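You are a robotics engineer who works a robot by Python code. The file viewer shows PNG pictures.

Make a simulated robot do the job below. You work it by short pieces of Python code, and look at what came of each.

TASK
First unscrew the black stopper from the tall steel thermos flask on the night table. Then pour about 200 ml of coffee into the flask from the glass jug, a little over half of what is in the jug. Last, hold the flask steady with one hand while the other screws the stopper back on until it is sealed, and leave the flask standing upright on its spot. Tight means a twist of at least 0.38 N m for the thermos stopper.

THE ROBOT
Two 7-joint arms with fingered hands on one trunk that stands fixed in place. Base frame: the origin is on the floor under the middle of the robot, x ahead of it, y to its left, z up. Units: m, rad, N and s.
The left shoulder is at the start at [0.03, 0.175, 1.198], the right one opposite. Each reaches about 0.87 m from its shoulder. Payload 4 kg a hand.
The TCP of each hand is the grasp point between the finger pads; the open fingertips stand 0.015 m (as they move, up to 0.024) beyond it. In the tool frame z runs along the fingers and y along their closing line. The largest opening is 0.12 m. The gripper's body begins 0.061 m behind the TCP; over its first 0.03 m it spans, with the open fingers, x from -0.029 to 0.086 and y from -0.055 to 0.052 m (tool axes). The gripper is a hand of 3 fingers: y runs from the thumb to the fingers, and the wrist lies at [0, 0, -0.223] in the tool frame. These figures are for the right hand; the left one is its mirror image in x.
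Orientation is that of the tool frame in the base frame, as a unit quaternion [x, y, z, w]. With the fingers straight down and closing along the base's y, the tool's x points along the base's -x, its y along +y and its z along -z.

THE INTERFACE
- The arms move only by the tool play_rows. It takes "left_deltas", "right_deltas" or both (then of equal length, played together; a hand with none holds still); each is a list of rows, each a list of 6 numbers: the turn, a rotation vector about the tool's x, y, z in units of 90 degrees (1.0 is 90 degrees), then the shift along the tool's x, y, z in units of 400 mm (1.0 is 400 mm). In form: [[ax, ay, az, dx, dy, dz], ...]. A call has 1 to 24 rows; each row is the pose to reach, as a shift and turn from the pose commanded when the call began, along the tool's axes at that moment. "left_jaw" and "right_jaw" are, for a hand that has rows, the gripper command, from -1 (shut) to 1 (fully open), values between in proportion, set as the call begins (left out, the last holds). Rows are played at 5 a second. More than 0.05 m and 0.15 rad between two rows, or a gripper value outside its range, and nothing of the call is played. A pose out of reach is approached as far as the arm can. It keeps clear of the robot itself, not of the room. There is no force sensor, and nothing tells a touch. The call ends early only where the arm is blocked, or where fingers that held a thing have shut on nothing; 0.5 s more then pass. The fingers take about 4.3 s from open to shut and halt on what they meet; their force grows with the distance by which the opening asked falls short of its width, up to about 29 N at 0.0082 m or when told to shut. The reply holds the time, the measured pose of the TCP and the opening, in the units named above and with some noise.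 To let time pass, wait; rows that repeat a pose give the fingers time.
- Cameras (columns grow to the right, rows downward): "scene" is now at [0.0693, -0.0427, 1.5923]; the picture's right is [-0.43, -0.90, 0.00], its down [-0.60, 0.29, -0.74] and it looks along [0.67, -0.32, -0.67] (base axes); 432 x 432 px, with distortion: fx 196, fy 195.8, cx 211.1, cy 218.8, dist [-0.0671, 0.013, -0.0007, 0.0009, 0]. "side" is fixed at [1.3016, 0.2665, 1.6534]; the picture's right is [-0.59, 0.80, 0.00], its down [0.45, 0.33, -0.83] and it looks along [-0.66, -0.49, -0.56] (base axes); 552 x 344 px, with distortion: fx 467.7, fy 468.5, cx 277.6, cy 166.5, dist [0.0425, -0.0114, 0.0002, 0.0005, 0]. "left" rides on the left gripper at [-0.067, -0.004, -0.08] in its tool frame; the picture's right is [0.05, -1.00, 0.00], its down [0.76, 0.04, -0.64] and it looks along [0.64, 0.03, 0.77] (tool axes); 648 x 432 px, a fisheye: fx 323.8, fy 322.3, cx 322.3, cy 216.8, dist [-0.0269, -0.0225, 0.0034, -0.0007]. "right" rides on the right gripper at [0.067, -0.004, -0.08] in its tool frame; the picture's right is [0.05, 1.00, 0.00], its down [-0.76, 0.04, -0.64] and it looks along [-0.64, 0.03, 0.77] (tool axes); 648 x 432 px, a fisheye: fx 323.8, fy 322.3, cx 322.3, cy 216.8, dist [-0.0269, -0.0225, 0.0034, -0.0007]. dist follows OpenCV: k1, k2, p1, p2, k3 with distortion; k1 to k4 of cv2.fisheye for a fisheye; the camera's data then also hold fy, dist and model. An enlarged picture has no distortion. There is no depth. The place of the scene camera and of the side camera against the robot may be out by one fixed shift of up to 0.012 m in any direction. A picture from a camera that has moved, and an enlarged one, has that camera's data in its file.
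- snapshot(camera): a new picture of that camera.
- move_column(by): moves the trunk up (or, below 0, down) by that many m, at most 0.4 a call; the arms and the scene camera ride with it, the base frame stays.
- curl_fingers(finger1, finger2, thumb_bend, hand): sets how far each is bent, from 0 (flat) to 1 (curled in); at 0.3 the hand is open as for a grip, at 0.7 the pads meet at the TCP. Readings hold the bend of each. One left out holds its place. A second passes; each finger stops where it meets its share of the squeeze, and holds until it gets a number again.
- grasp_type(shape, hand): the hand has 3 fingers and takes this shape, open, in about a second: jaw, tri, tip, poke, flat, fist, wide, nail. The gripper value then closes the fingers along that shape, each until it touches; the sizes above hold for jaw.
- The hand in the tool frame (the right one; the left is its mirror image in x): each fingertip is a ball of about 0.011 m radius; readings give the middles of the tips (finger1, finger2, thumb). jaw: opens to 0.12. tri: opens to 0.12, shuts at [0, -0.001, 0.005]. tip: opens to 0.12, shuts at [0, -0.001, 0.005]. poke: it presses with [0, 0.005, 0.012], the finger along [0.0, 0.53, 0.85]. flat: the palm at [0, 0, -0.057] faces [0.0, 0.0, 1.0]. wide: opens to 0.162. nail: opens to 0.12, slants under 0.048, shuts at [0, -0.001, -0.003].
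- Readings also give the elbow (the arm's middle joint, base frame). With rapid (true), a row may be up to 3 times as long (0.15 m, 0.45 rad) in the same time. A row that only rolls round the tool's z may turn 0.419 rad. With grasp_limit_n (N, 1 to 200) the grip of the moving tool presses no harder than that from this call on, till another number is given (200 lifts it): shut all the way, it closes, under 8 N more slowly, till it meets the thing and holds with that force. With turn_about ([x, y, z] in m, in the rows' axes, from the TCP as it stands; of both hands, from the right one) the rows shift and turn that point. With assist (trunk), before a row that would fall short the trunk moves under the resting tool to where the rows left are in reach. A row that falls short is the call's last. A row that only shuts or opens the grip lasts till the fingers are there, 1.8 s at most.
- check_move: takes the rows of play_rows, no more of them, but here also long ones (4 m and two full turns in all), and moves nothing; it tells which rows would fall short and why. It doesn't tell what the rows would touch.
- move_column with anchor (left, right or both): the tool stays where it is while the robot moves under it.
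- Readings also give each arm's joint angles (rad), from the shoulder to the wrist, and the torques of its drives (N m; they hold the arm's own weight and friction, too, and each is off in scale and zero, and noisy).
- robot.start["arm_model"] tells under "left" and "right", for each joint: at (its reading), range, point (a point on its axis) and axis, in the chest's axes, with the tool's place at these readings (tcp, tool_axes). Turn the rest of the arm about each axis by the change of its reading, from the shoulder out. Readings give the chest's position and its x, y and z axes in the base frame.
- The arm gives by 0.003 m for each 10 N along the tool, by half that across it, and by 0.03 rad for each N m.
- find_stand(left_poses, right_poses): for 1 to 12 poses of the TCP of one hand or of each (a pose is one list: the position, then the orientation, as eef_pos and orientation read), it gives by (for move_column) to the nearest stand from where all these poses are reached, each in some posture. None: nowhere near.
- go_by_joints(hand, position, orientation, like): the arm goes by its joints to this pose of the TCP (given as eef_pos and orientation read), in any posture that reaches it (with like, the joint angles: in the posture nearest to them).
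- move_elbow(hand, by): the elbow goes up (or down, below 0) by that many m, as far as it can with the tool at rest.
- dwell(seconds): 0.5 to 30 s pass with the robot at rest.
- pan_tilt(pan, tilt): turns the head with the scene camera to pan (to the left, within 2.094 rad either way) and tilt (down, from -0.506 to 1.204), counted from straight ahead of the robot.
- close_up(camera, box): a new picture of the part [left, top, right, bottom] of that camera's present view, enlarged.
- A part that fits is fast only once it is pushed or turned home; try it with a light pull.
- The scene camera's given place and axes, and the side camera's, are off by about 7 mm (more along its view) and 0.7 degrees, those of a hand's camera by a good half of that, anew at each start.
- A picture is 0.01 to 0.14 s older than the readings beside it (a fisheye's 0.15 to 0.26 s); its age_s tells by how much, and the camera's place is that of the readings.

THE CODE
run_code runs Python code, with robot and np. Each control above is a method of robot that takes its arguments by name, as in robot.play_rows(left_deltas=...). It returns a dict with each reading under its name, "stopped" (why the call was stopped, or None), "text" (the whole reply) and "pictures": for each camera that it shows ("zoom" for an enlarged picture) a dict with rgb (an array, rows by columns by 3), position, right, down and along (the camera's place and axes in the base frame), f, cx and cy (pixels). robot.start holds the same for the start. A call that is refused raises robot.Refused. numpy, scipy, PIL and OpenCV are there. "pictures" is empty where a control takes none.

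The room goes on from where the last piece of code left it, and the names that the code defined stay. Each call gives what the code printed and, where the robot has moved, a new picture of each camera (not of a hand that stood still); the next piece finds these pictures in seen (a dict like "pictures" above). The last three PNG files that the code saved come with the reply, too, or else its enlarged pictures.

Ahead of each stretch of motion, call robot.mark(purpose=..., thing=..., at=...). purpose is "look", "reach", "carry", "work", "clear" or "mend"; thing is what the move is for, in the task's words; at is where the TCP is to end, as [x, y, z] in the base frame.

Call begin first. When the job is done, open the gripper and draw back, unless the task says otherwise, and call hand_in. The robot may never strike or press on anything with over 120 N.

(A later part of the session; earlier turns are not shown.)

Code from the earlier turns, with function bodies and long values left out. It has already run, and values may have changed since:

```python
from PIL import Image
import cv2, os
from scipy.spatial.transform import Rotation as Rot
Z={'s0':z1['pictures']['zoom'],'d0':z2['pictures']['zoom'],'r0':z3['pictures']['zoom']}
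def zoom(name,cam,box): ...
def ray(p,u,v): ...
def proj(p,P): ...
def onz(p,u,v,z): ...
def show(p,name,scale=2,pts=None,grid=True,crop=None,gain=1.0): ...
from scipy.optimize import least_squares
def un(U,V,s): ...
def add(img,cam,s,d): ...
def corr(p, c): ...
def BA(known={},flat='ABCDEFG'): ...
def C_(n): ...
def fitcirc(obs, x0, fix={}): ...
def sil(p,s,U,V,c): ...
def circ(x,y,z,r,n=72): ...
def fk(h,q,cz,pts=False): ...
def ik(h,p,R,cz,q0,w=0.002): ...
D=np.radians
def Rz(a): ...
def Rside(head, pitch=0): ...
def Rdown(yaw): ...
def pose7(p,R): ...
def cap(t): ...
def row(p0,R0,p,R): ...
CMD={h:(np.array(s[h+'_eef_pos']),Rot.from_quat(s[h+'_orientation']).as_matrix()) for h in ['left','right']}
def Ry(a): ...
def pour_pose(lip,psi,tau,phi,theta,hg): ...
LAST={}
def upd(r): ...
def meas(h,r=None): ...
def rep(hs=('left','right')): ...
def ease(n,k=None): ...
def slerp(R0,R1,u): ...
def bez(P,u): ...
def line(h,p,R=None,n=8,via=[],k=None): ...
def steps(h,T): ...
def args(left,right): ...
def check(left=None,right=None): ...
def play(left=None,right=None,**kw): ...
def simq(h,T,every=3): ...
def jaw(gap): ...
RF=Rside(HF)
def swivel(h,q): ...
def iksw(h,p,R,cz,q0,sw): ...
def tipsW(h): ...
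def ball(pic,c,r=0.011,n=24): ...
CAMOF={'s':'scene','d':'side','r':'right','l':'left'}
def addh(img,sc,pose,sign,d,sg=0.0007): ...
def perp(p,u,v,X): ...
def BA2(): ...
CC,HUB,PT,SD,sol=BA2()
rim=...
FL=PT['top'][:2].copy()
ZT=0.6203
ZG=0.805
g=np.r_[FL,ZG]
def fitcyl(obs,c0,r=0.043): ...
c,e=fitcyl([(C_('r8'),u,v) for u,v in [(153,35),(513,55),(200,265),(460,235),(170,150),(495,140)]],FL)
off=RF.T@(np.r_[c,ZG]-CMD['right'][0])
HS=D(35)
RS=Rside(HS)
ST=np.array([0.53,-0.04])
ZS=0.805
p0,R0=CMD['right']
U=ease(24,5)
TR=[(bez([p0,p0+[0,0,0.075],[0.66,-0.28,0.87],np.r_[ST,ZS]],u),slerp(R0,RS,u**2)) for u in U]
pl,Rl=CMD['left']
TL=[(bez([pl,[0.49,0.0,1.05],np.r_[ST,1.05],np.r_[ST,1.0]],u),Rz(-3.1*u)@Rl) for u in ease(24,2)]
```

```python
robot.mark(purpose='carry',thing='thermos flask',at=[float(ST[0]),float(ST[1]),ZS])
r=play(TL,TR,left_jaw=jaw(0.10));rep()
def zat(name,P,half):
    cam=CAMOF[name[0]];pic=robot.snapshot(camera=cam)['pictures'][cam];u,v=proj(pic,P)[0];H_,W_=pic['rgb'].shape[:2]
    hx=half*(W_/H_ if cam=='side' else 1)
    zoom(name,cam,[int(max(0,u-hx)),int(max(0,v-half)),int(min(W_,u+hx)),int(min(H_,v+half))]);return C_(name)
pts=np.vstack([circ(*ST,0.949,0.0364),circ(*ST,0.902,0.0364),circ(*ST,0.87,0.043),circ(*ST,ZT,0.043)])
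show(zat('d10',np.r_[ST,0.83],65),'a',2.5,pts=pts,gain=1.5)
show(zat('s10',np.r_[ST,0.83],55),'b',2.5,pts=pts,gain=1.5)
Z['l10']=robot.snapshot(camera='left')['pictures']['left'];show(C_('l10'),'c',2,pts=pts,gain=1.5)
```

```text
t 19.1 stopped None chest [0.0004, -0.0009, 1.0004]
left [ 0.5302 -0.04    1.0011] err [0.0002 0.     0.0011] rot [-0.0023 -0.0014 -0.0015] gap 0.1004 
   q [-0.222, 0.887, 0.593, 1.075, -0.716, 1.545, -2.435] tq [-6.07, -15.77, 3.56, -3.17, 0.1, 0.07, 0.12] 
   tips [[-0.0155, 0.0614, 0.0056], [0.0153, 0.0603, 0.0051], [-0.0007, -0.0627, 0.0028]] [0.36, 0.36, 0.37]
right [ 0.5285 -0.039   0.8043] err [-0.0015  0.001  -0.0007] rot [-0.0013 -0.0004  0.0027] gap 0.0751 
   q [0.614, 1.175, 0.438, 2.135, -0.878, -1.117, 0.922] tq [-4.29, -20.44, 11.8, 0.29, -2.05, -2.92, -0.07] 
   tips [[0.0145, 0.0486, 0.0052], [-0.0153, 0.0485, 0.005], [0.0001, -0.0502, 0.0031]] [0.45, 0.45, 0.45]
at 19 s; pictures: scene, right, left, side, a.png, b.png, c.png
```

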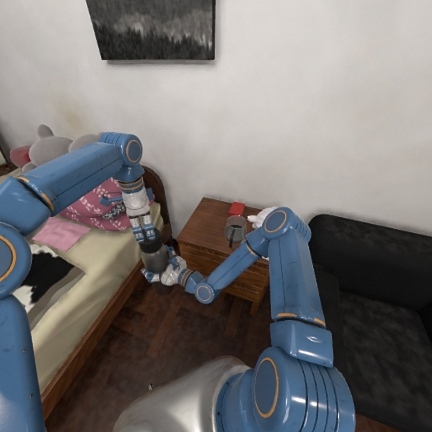

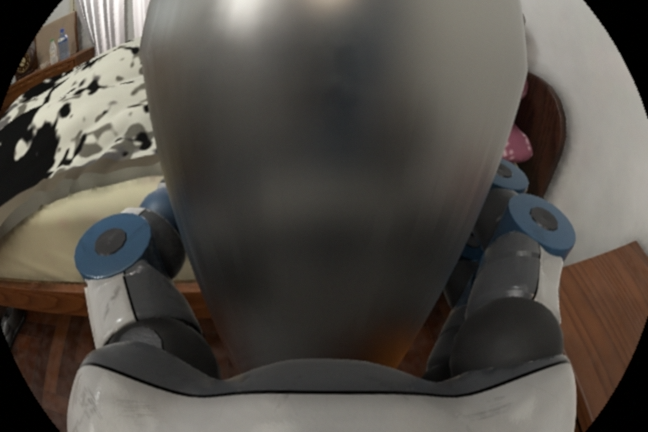

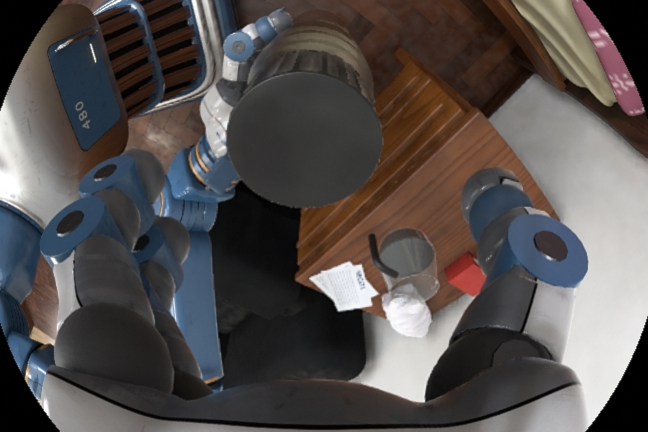

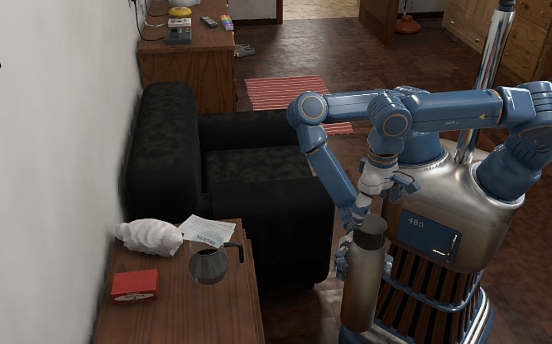

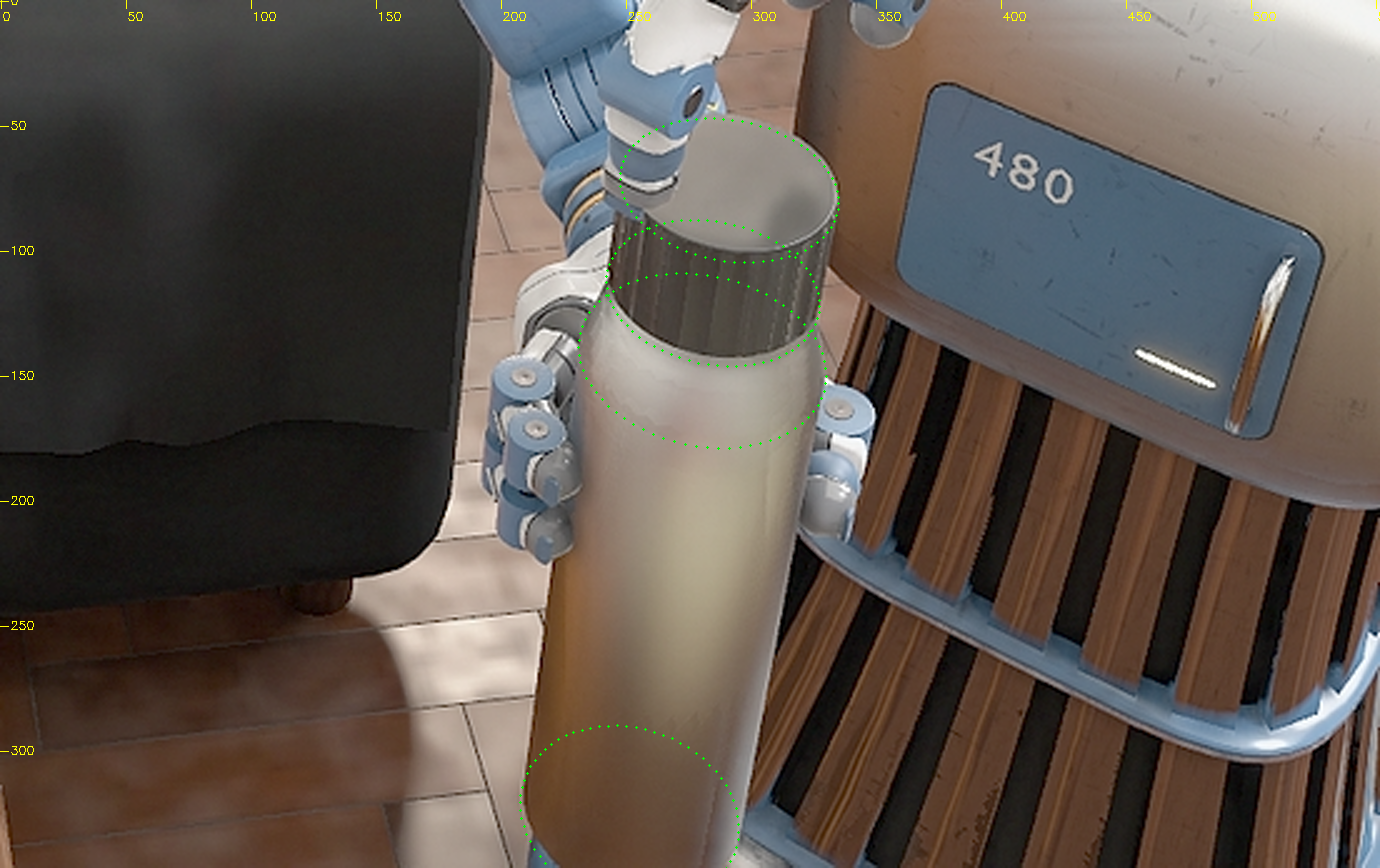

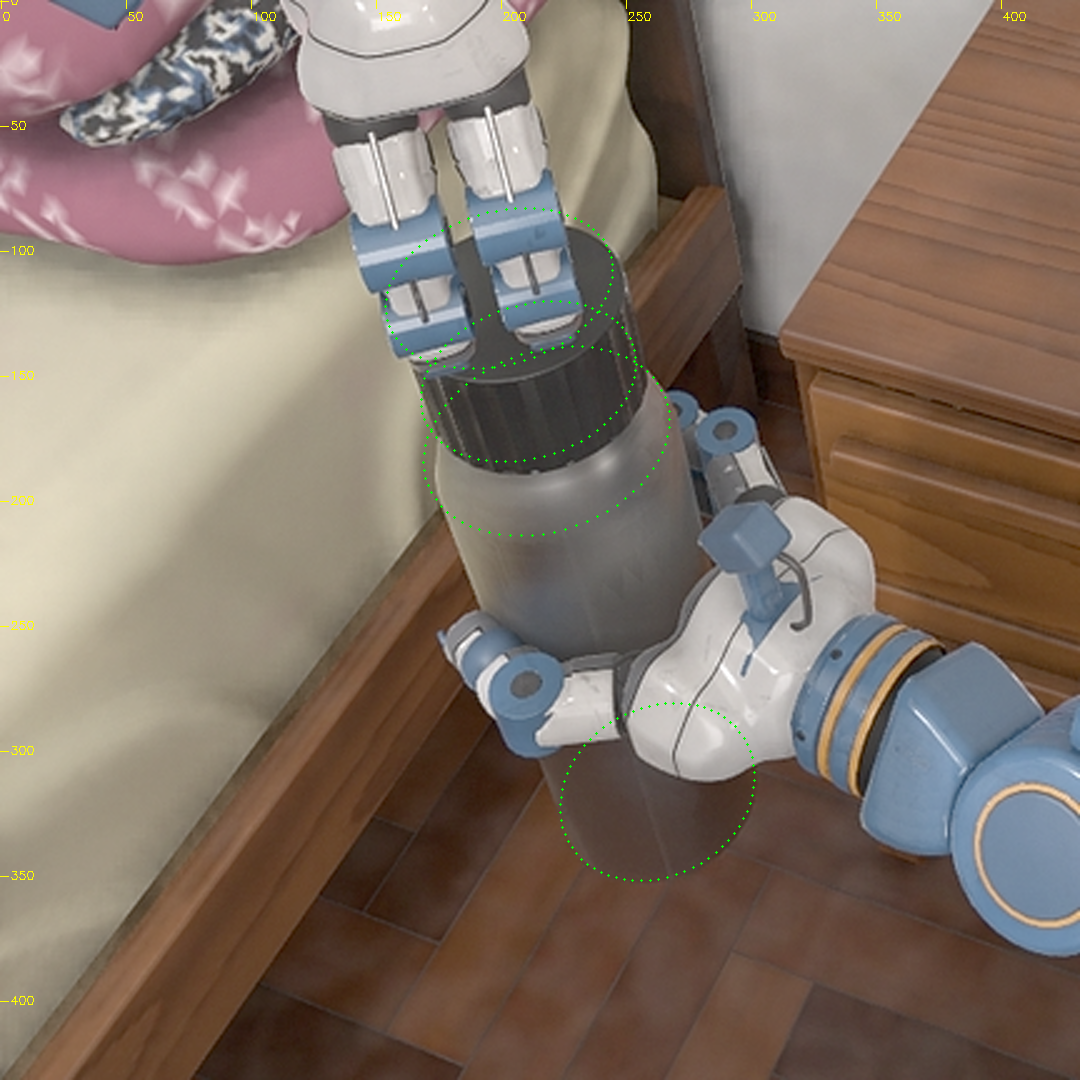

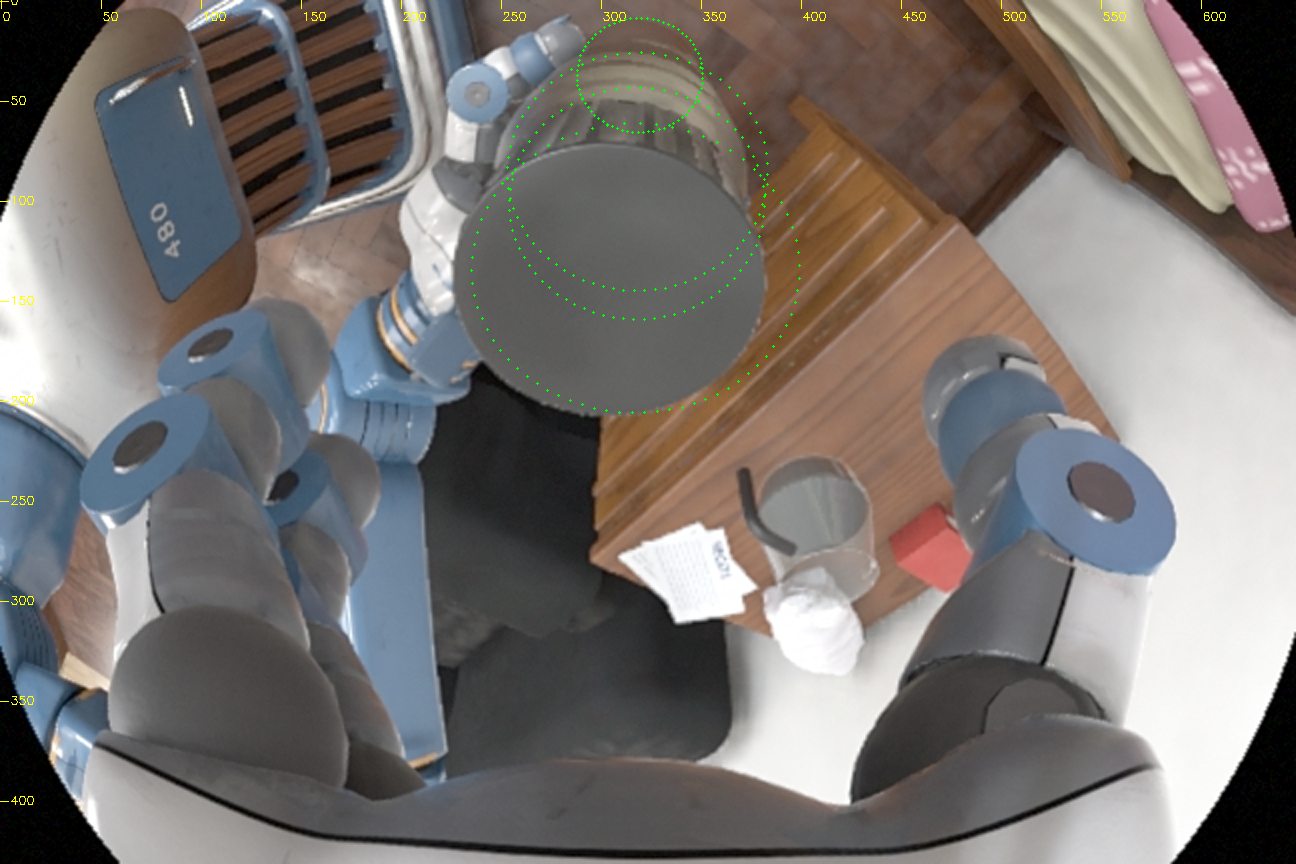

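```python
Z['r10']=seen['right']
def fitaxis(circs,sils,x0,verbose=True):
    # circs: (pic,scale,pts,depth below top,radius,sigma) ; sils: (pic,scale,pts,radius,sigma)
    CR=[(ray(p,*un(U,V,sc)),h,r,sg) for p,sc,L,h,r,sg in circs for U,V in L]
    SR=[(ray(p,*un(U,V,sc)),r,sg) for p,sc,L,r,sg in sils for U,V in L]
    def res(x):
        a=np.array([x[3],x[4],1]);a/=np.linalg.norm(a);out=[]
        for (o,d),h,r,sg in CR:
            c=x[:3]-h*a;P=o+d*((c-o)@a)/(d@a);e=P-c;n=np.linalg.norm(e);tng=np.cross(a,e/n);m=np.cross(d,tng);m/=np.linalg.norm(m)
            out.append((n-r)*abs(m@e/n)/sg)
        for (o,d),r,sg in SR:
            n=np.cross(d,a);n/=np.linalg.norm(n);out.append((abs((x[:3]-o)@n)-r)/sg)
        return out
    so=least_squares(res,x0,x_scale=[.001,.001,.001,.01,.01])
    if verbose: print(so.fun.round(1))
    a=np.array([so.x[3],so.x[4],1]);return so.x[:3],a/np.linalg.norm(a)
topL=[(453,270),(766,280),(610,143),(612,416),(500,178),(722,183),(505,372),(720,372)]
c,a=fitaxis([(C_('l10'),2,topL,0,0.0356,.001),(C_('d10'),2.5,[(720,114),(838,192),(750,253),(680,238),(800,137)],0,0.0356,.001),(C_('s10'),2.5,[(500,381),(622,280),(575,229),(600,335)],0,0.0356,.001),(C_('s10'),2.5,[(640,882),(700,868),(590,860)],0.327,0.042,.001)],
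  [(C_('r10'),1,[(140,60),(527,70),(192,265),(462,245),(157,150),(510,140)],0.043,.001),(C_('d10'),2.5,[(579,345),(551,580),(524,790),(824,400),(790,580),(749,790)],0.043,.001),(C_('s10'),2.5,[(438,500),(475,600),(676,410),(702,520)],0.043,.001)],[.525,-.043,.949,0,0])
print(c,a,np.degrees(np.arccos(a[2])),'in right tool',RS.T@a,RS.T@(c-0.144*a-meas('right')[0]))
print('left only',fitcirc([(C_('l10'),2,topL)],[.525,-.04,.949,.0356],{3:0.0356}),fitcirc([(C_('l10'),2,topL)],[.525,-.04,.949,.0356],{2:c[2]}))
print('left raw',fitcirc([(Z['l10'],2,topL)],[.525,-.04,.949,.0356],{3:0.0356}))
```

```text
[ 0.1  0.  -0.7  0.4 -0.   0.2 -1.1 -0.8 -0.4  0.3  0.7  0.8  0.3 -0.6 -0.2  0.1 -0.4 -0.9 -0.7 -1.5  1.   1.5  0.6  0.8  0.8  2.1  0.2 -0.7 -0.8  0.7  0.9
  0.6  0.2  0.6 -0.   0.3]
[ 0.5234 -0.0423  0.9469] [-0.0102 -0.0038  0.9999] 0.6248597165458386 in right tool [ 0.9999 -0.0027 -0.0106] [-0.0014  0.0002 -0.0045]
left only (array([ 0.5235, -0.0428,  0.9457,  0.0356]), np.float64(0.0009886508030553104)) (array([ 0.5236, -0.0422,  0.9469,  0.0353]), np.float64(0.0009686911096176073))
left raw (array([ 0.522 , -0.0398,  0.9497,  0.0356]), np.float64(0.0009613270833430457))
at 19 s; pictures: none, as the robot has not moved
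```

```python
def align(R,zdir):
    v=np.cross(R[:,2],zdir);n=np.linalg.norm(v)
    return Rot.from_rotvec(v/max(n,1e-12)*np.arctan2(n,R[:,2]@zdir)).as_matrix()@R
AX=a.copy();TOP=c.copy()
Rg=align(Rz(-0.35)@CMD['left'][1],-AX);pg=TOP-0.016*AX
TL=line('left',pg,Rg,9,via=[pg+0.045*AX],k=3);check(TL)
robot.mark(purpose='reach',thing='black stopper',at=[float(x) for x in pg])
r=play(TL,None,left_jaw=jaw(0.088));rep()
Z['l11']=robot.snapshot(camera='left')['pictures']['left']
show(C_('l11'),'a',2,pts=np.vstack([circ(*TOP,0.0356)]+[ball(C_('l11'),c_) for c_ in tipsW('left')]),gain=1.5)
```

```text
left steps (np.float64(0.0127), 0.0584)
every row is in reach
left fingertips at the last pose, as now bent (base frame): [[0.475, -0.003, 0.926], [0.462, -0.03, 0.926], [0.58, -0.068, 0.929]]
t 21.4 stopped None chest [0.0005, -0.0008, 1.0004]
left [ 0.5242 -0.0411  0.9311] err [0.0006 0.0012 0.0002] rot [ 0.0048 -0.0033  0.0012] gap 0.0874 
   q [-0.145, 0.92, 0.62, 1.274, -0.799, 1.374, -2.683] tq [-6.47, -15.25, 3.91, -3.32, 0.08, 0.13, 0.13] 
   tips [[-0.0157, 0.0538, 0.0057], [0.0152, 0.0547, 0.0042], [0.0011, -0.0558, 0.0028]] [0.41, 0.41, 0.41]
right [ 0.5286 -0.039   0.8042] err [-0.0014  0.001  -0.0008] rot [-0.0027 -0.0009  0.004 ] gap 0.0751 
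   q [0.614, 1.175, 0.438, 2.135, -0.878, -1.117, 0.922] tq [-4.43, -19.95, 11.71, 0.2, -2.07, -2.94, -0.1] 
   tips [[0.0145, 0.0486, 0.0052], [-0.0153, 0.0485, 0.005], [0.0001, -0.0502, 0.0031]] [0.45, 0.45, 0.45]
at 21 s; pictures: scene, right, left, side, a.png
```

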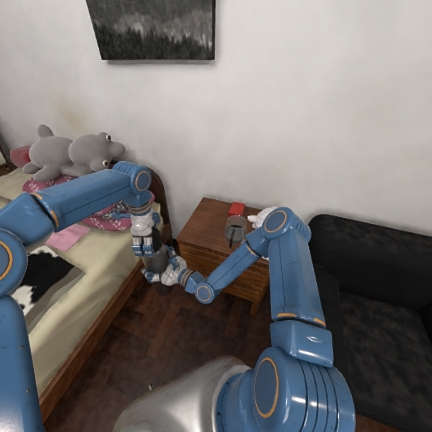

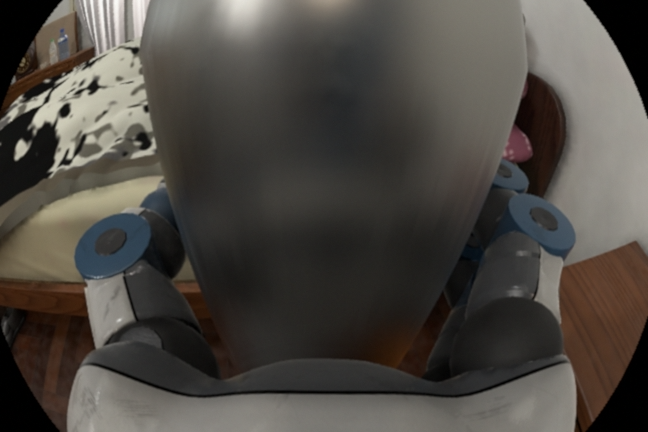

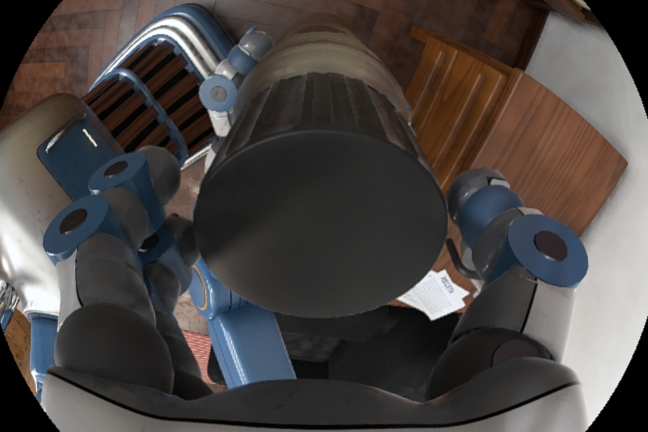

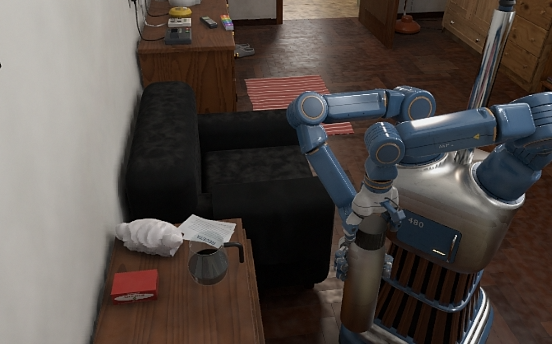

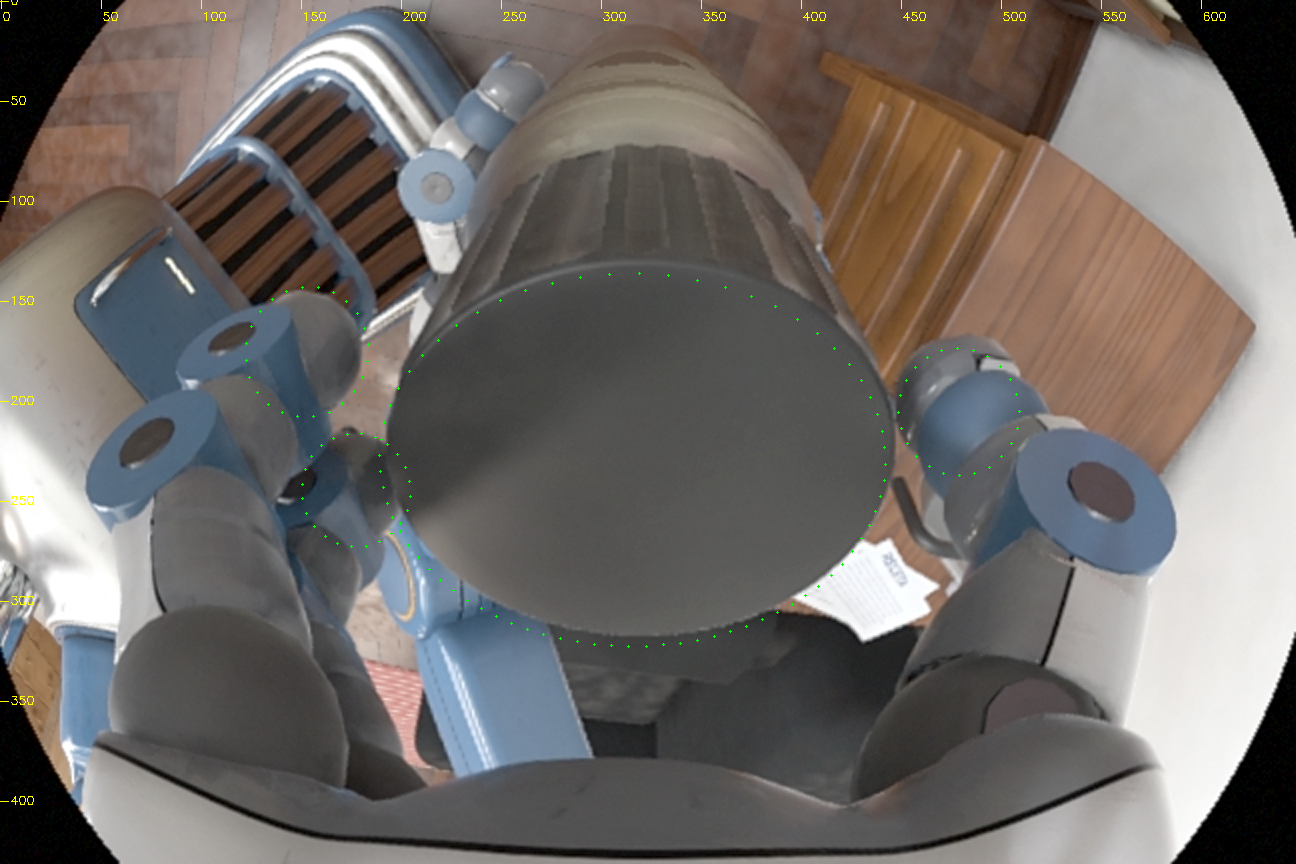

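```python
r=play([CMD['left']],None,left_jaw=-1);rep()
Z['l12']=robot.snapshot(camera='left')['pictures']['left']
zat('d12',TOP-[0,0,.04],30);zat('s12',TOP-[0,0,.04],36)
def screw(h,ang,rise,n,k=2,axis=None):
    axis=AX if axis is None else axis
    p0,R0=CMD[h]
    return [(p0+axis*rise*u,R0@Rz(-ang*u)) for u in ease(n,k)]
print(LAST['left_finger_gap'])
if 0.058<LAST['left_finger_gap']<0.076:
    TL=screw('left',D(170),0.002,23,3);check(TL)
    robot.mark(purpose='work',thing='black stopper',at=[float(x) for x in TL[-1][0]])
    r=play(TL,None);rep()
    Z['l13']=robot.snapshot(camera='left')['pictures']['left']
    zat('d13',TOP-[0,0,.04],30);zat('s13',TOP-[0,0,.04],36)
def pair(names,out,scale=1.5,gain=1.5,axis=1):
    im=np.concatenate([Z[n]['rgb'] for n in names],axis);im=(255*(im/255.)**(1/gain)).astype(np.uint8)
    Image.fromarray(cv2.resize(im,None,fx=scale,fy=scale,interpolation=cv2.INTER_CUBIC)).save(out+'.png')
pair(['l12','l13'],'a',1.2);pair(['d12','d13'],'b',1.4);pair(['s12','s13'],'c',1.6)
```

```text
t 23.5 stopped None chest [0.0004, -0.0008, 1.0004]
left [ 0.5229 -0.0437  0.9313] err [-0.0007 -0.0014  0.0004] rot [ 0.0031 -0.0044  0.0029] gap 0.0614 
   q [-0.145, 0.918, 0.62, 1.276, -0.799, 1.372, -2.681] tq [-6.54, -16.34, 4.32, -3.03, 0.1, 0.14, 0.11] 
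   tips [[-0.0161, 0.0396, 0.0046], [0.0167, 0.0406, 0.0053], [0.0004, -0.0446, 0.0021]] [0.51, 0.5, 0.48]
right [ 0.5285 -0.039   0.8046] err [-0.0015  0.001  -0.0004] rot [-0.0013 -0.0004  0.0027] gap 0.0751 
   q [0.614, 1.175, 0.438, 2.135, -0.876, -1.119, 0.92] tq [-4.1, -19.62, 11.09, 0.15, -1.76, -2.72, -0.06] 
   tips [[0.0157, 0.0479, 0.0045], [-0.0153, 0.0485, 0.005], [0.0001, -0.0502, 0.0031]] [0.45, 0.45, 0.45]
0.0614
left steps (np.float64(0.0001), 0.1484)
every row is in reach
left fingertips at the last pose, as now bent (base frame): [[0.547, -0.078, 0.929], [0.566, -0.052, 0.929], [0.487, -0.017, 0.93]]
t 28.4 stopped None chest [0.001, 0.0004, 0.9981]
left [ 0.523  -0.0415  0.9341] err [-0.0006  0.0008  0.0012] rot [-0.0071 -0.005  -0.0046] gap 0.061 
   q [-0.456, 0.827, 0.051, 1.274, -0.374, 1.22, 0.037] tq [-6.04, -15.63, 1.95, -4.03, 0.07, 0.52, 0.15] 
   tips [[-0.0161, 0.0396, 0.0046], [0.0167, 0.0406, 0.0053], [0.0004, -0.0446, 0.0021]] [0.51, 0.5, 0.48]
right [ 0.5287 -0.0387  0.8042] err [-0.0013  0.0013 -0.0008] rot [-0.0031  0.0005  0.0009] gap 0.0743 
   q [0.613, 1.171, 0.442, 2.14, -0.866, -1.121, 0.915] tq [-3.7, -20.17, 10.49, -0.78, -1.29, -2.98, 0.01] 
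   tips [[0.0152, 0.0482, 0.0047], [-0.0153, 0.0485, 0.005], [0.0001, -0.0502, 0.0031]] [0.45, 0.45, 0.45]
at 28 s; pictures: scene, right, left, side, a.png, b.png, c.png
```

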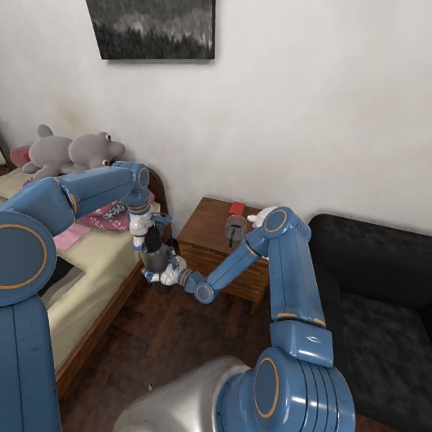

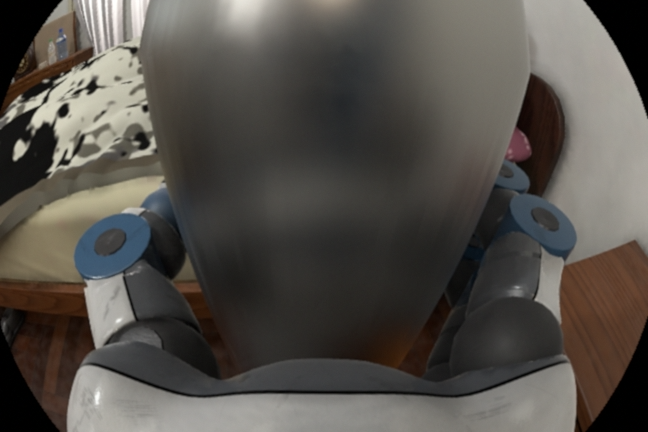

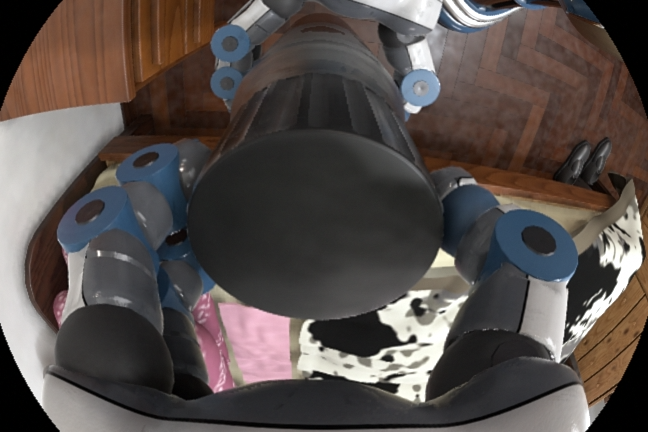

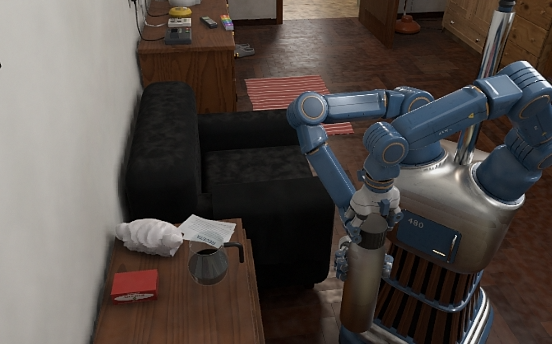

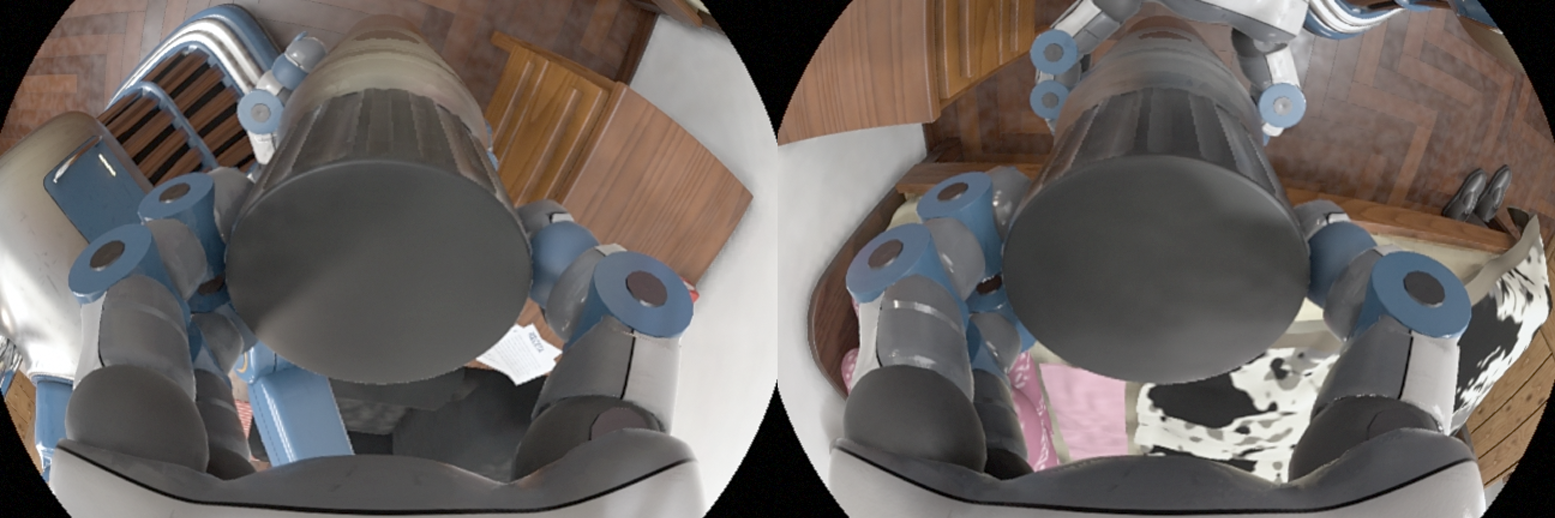

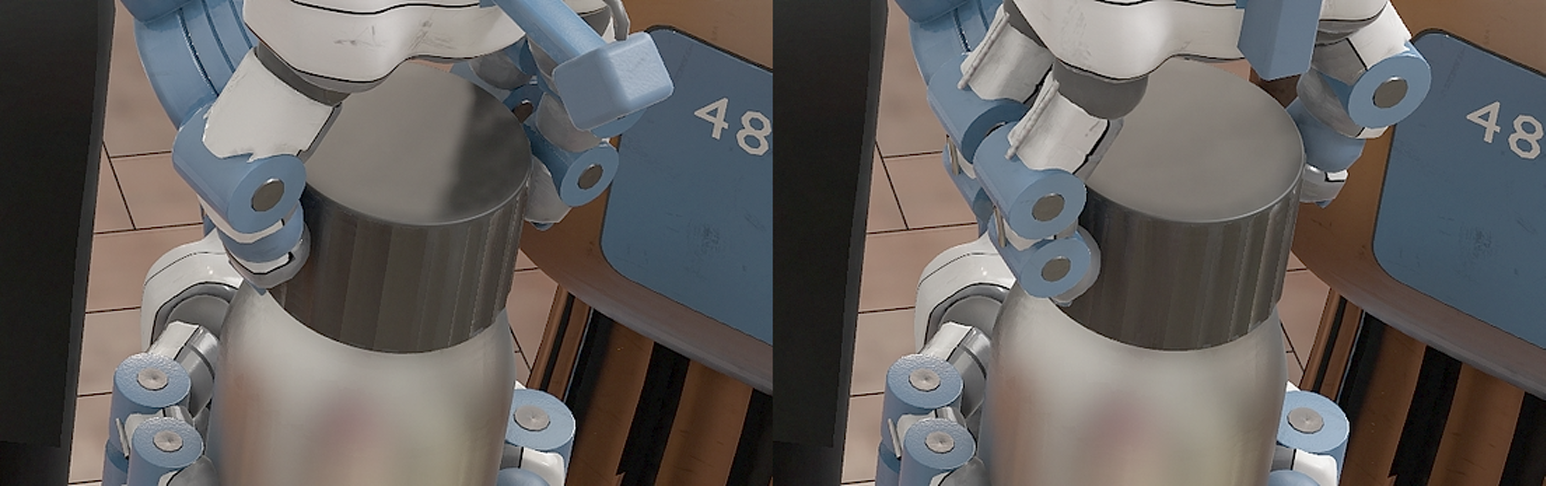

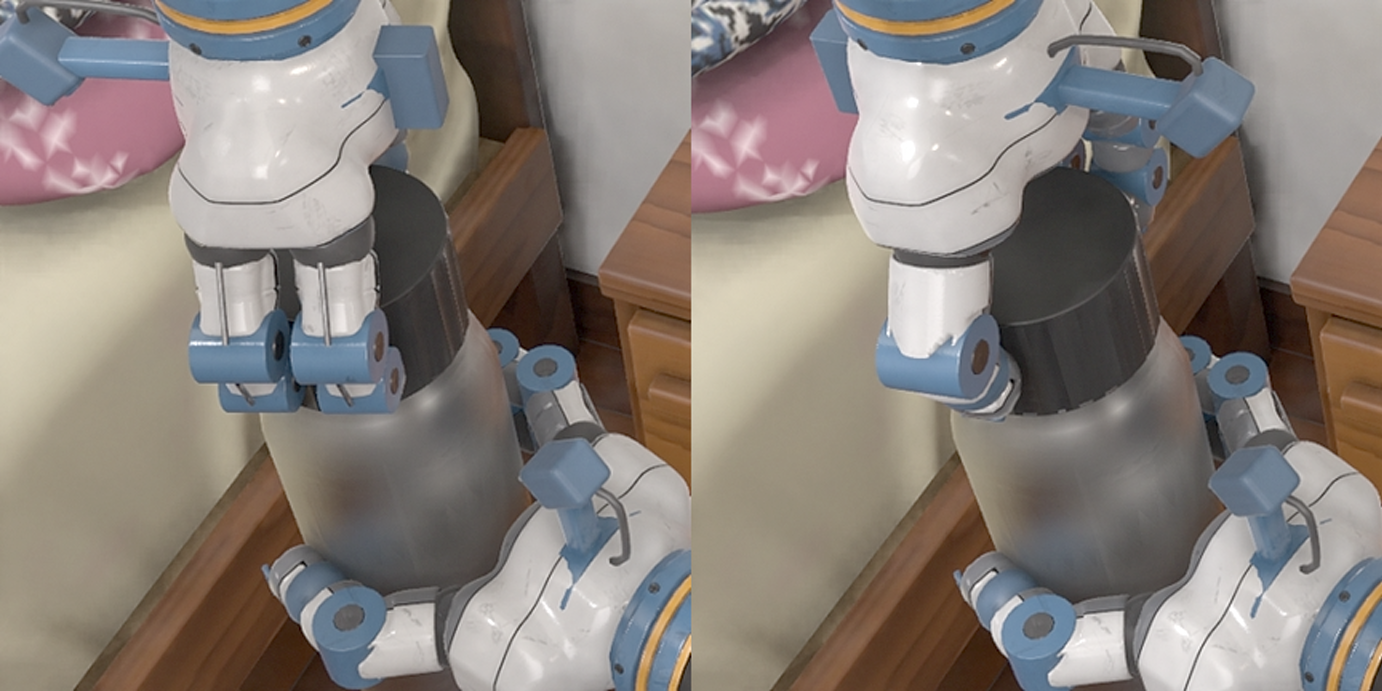

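```python
TL=screw('left',D(170),0.0022,23,3);check(TL)
if 'every row' in robot.check_move(**args(TL,None))['text']:
    robot.mark(purpose='work',thing='black stopper',at=[float(x) for x in TL[-1][0]])
    r=play(TL,None);rep()
    Z['l14']=robot.snapshot(camera='left')['pictures']['left']
    zat('d14',TOP-[0,0,.04],30);zat('s14',TOP-[0,0,.04],36)
    pair(['l12','l14'],'a',1.2);pair(['d12','d14'],'b',1.4);pair(['s12','s14'],'c',1.6)
```

```text
left steps (np.float64(0.0001), 0.1484)
every row is in reach
left fingertips at the last pose, as now bent (base frame): [[0.507, -0.002, 0.931], [0.483, -0.024, 0.93], [0.555, -0.073, 0.933]]
t 33.3 stopped None chest [0.001, 0.0004, 0.9981]
left [ 0.523  -0.0418  0.9361] err [-0.0005  0.0005  0.001 ] rot [ 0.0023 -0.0046  0.0018] gap 0.0611 
   q [-0.834, 0.915, -0.63, 1.264, 0.164, 1.201, 2.669] tq [-5.79, -13.94, -0.79, -4.5, 0.04, 0.17, 0.13] 
   tips [[-0.0152, 0.0403, 0.0052], [0.0167, 0.0406, 0.0053], [0.0004, -0.0446, 0.0021]] [0.51, 0.5, 0.48]
right [ 0.529 -0.039  0.804] err [-0.001  0.001 -0.001] rot [-0.0031  0.0005 -0.0018] gap 0.0743 
   q [0.613, 1.171, 0.442, 2.14, -0.864, -1.121, 0.913] tq [-3.97, -20.2, 11.53, -0.04, -1.88, -2.79, 0.06] 
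   tips [[0.0152, 0.0482, 0.0047], [-0.0153, 0.0485, 0.005], [0.0001, -0.0502, 0.0031]] [0.45, 0.45, 0.45]
at 33 s; pictures: scene, left, side, a.png, b.png, c.png
```

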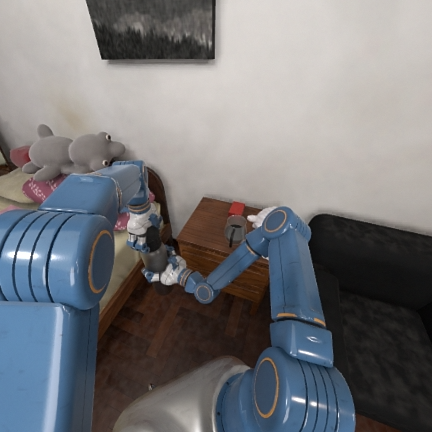

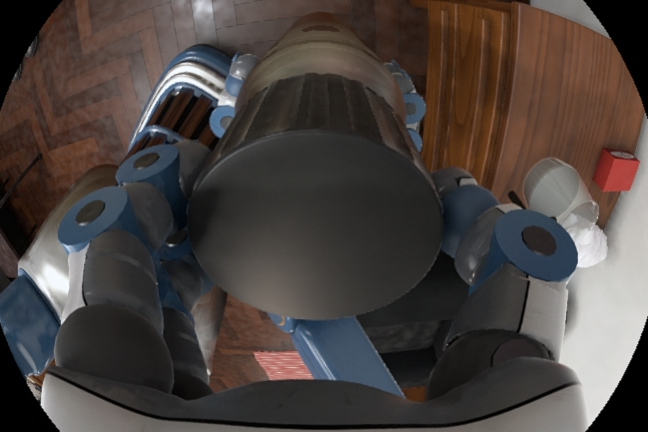

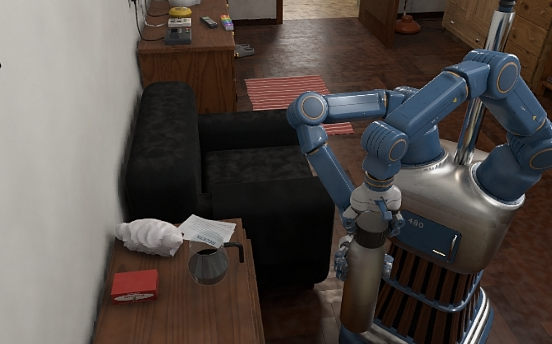

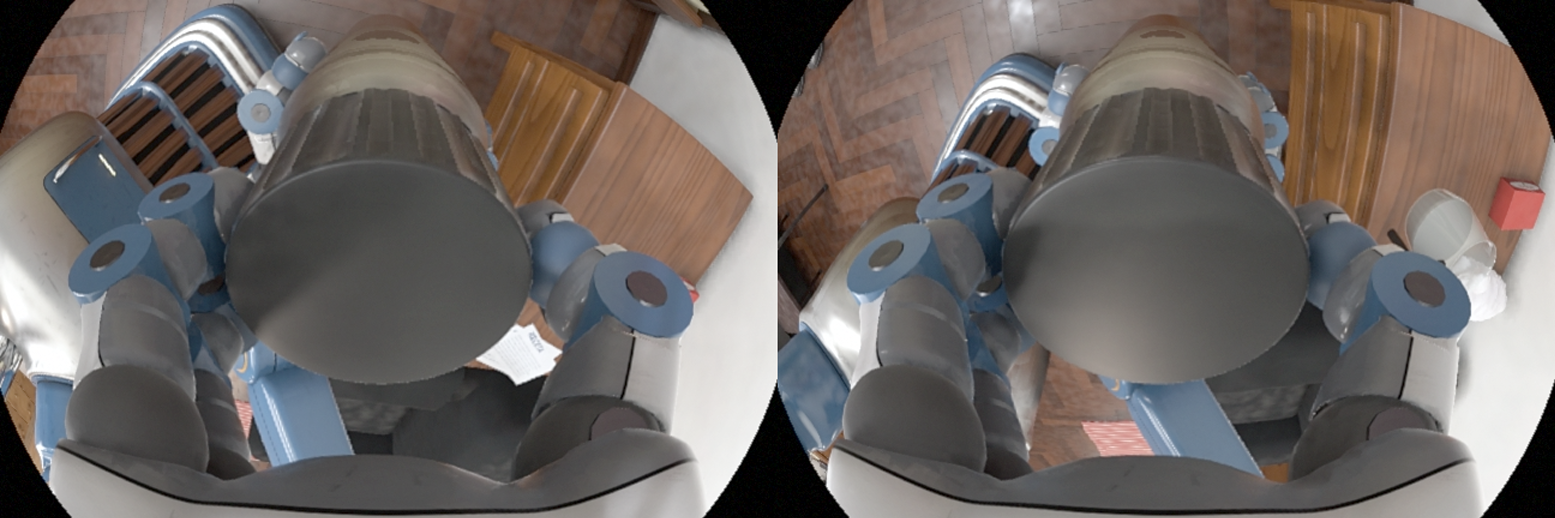

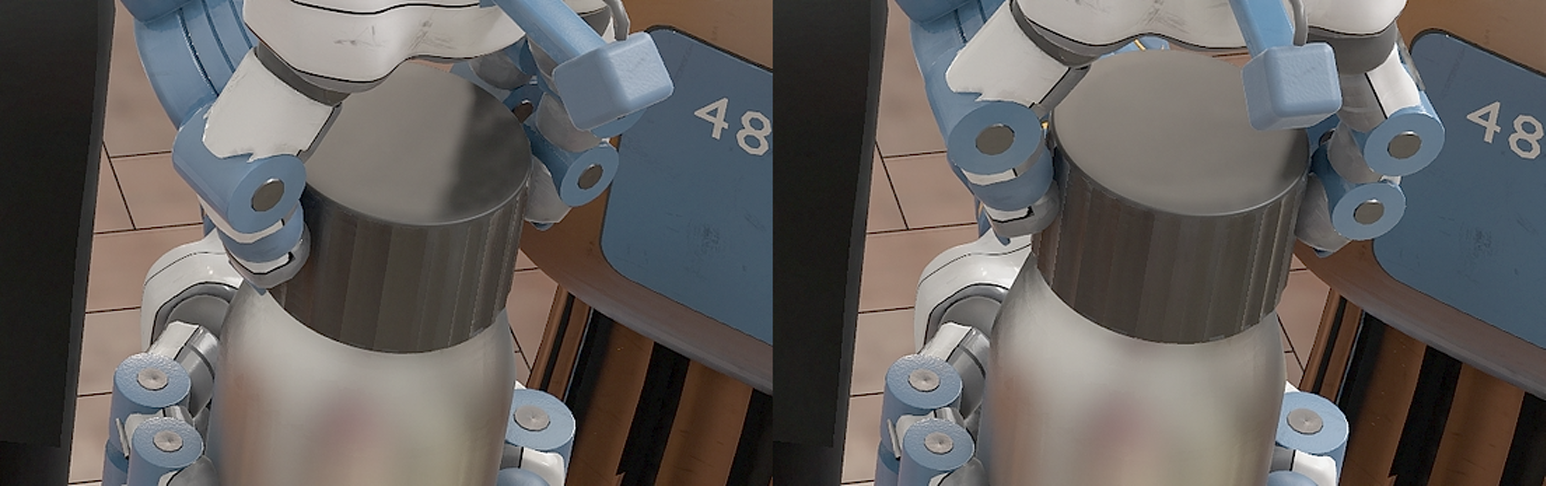

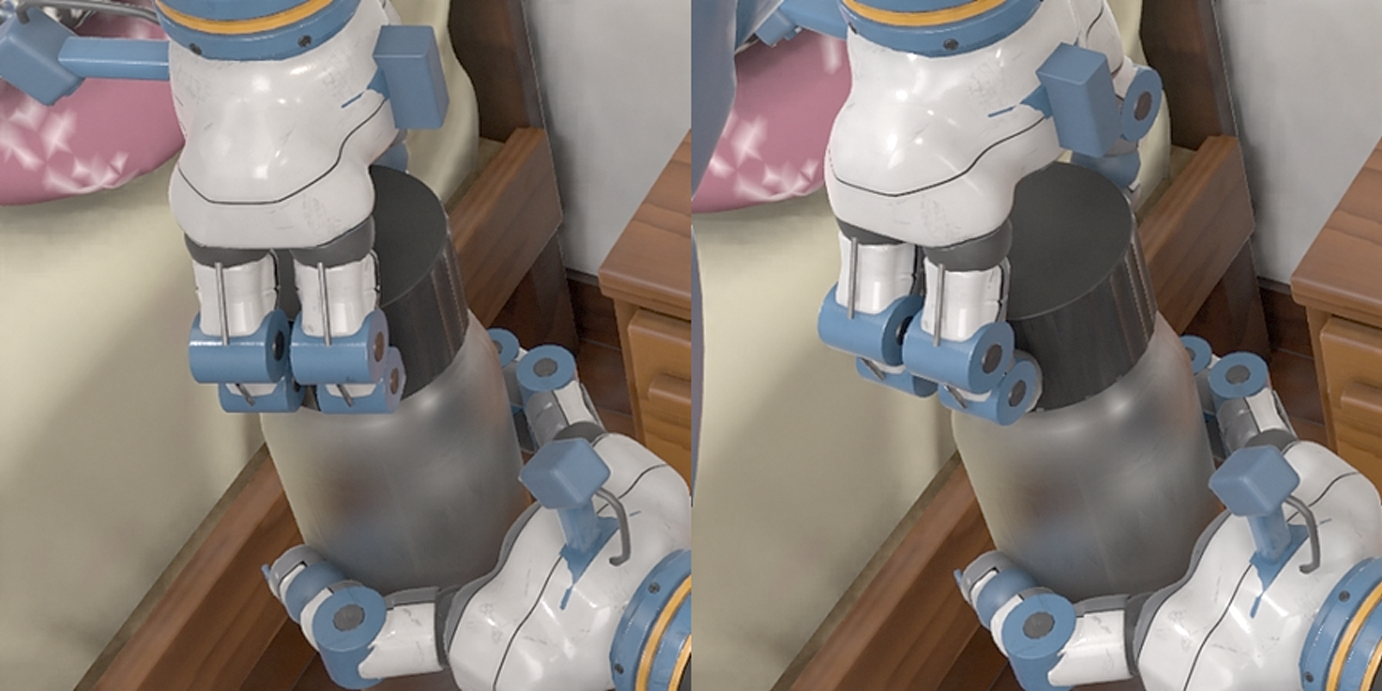

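```python
TL=screw('left',D(10),0.005,4,1);check(TL)
robot.mark(purpose='work',thing='black stopper',at=[float(x) for x in TL[-1][0]])
r=play(TL,None);rep()
Z['l15']=robot.snapshot(camera='left')['pictures']['left']
zat('d15',TOP-[0,0,.04],30);zat('s15',TOP-[0,0,.04],36)
pair(['l14','l15'],'a',1.2);pair(['d14','d15'],'b',1.4);pair(['s14','s15'],'c',1.6)
```

```text
left steps (np.float64(0.0017), 0.0582)
every row is in reach
left fingertips at the last pose, as now bent (base frame): [[0.499, -0.007, 0.936], [0.481, -0.032, 0.935], [0.559, -0.067, 0.938]]
t 34.6 stopped None chest [0.0011, 0.0004, 0.9981]
left [ 0.5225 -0.0419  0.9414] err [-0.001   0.0004  0.0013] rot [ 0.0017 -0.0004 -0.001 ] gap 0.0611 
   q [-0.853, 0.925, -0.67, 1.251, 0.197, 1.222, 2.819] tq [-4.98, -14.8, -0.93, -4.19, -0.13, 0.26, 0.08] 
   tips [[-0.0152, 0.0403, 0.0052], [0.0153, 0.0409, 0.0058], [0.0004, -0.0446, 0.0021]] [0.51, 0.5, 0.48]
right [ 0.529  -0.0388  0.8041] err [-0.001   0.0012 -0.0009] rot [-0.0045  0.0001 -0.0005] gap 0.0743 
   q [0.613, 1.171, 0.442, 2.14, -0.864, -1.122, 0.913] tq [-3.93, -19.98, 11.14, -0.04, -1.56, -3.04, 0.05] 
   tips [[0.0152, 0.0482, 0.0047], [-0.0153, 0.0485, 0.005], [0.0001, -0.0502, 0.0031]] [0.45, 0.45, 0.45]
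at 35 s; pictures: scene, right, left, side, a.png, b.png, c.png
```

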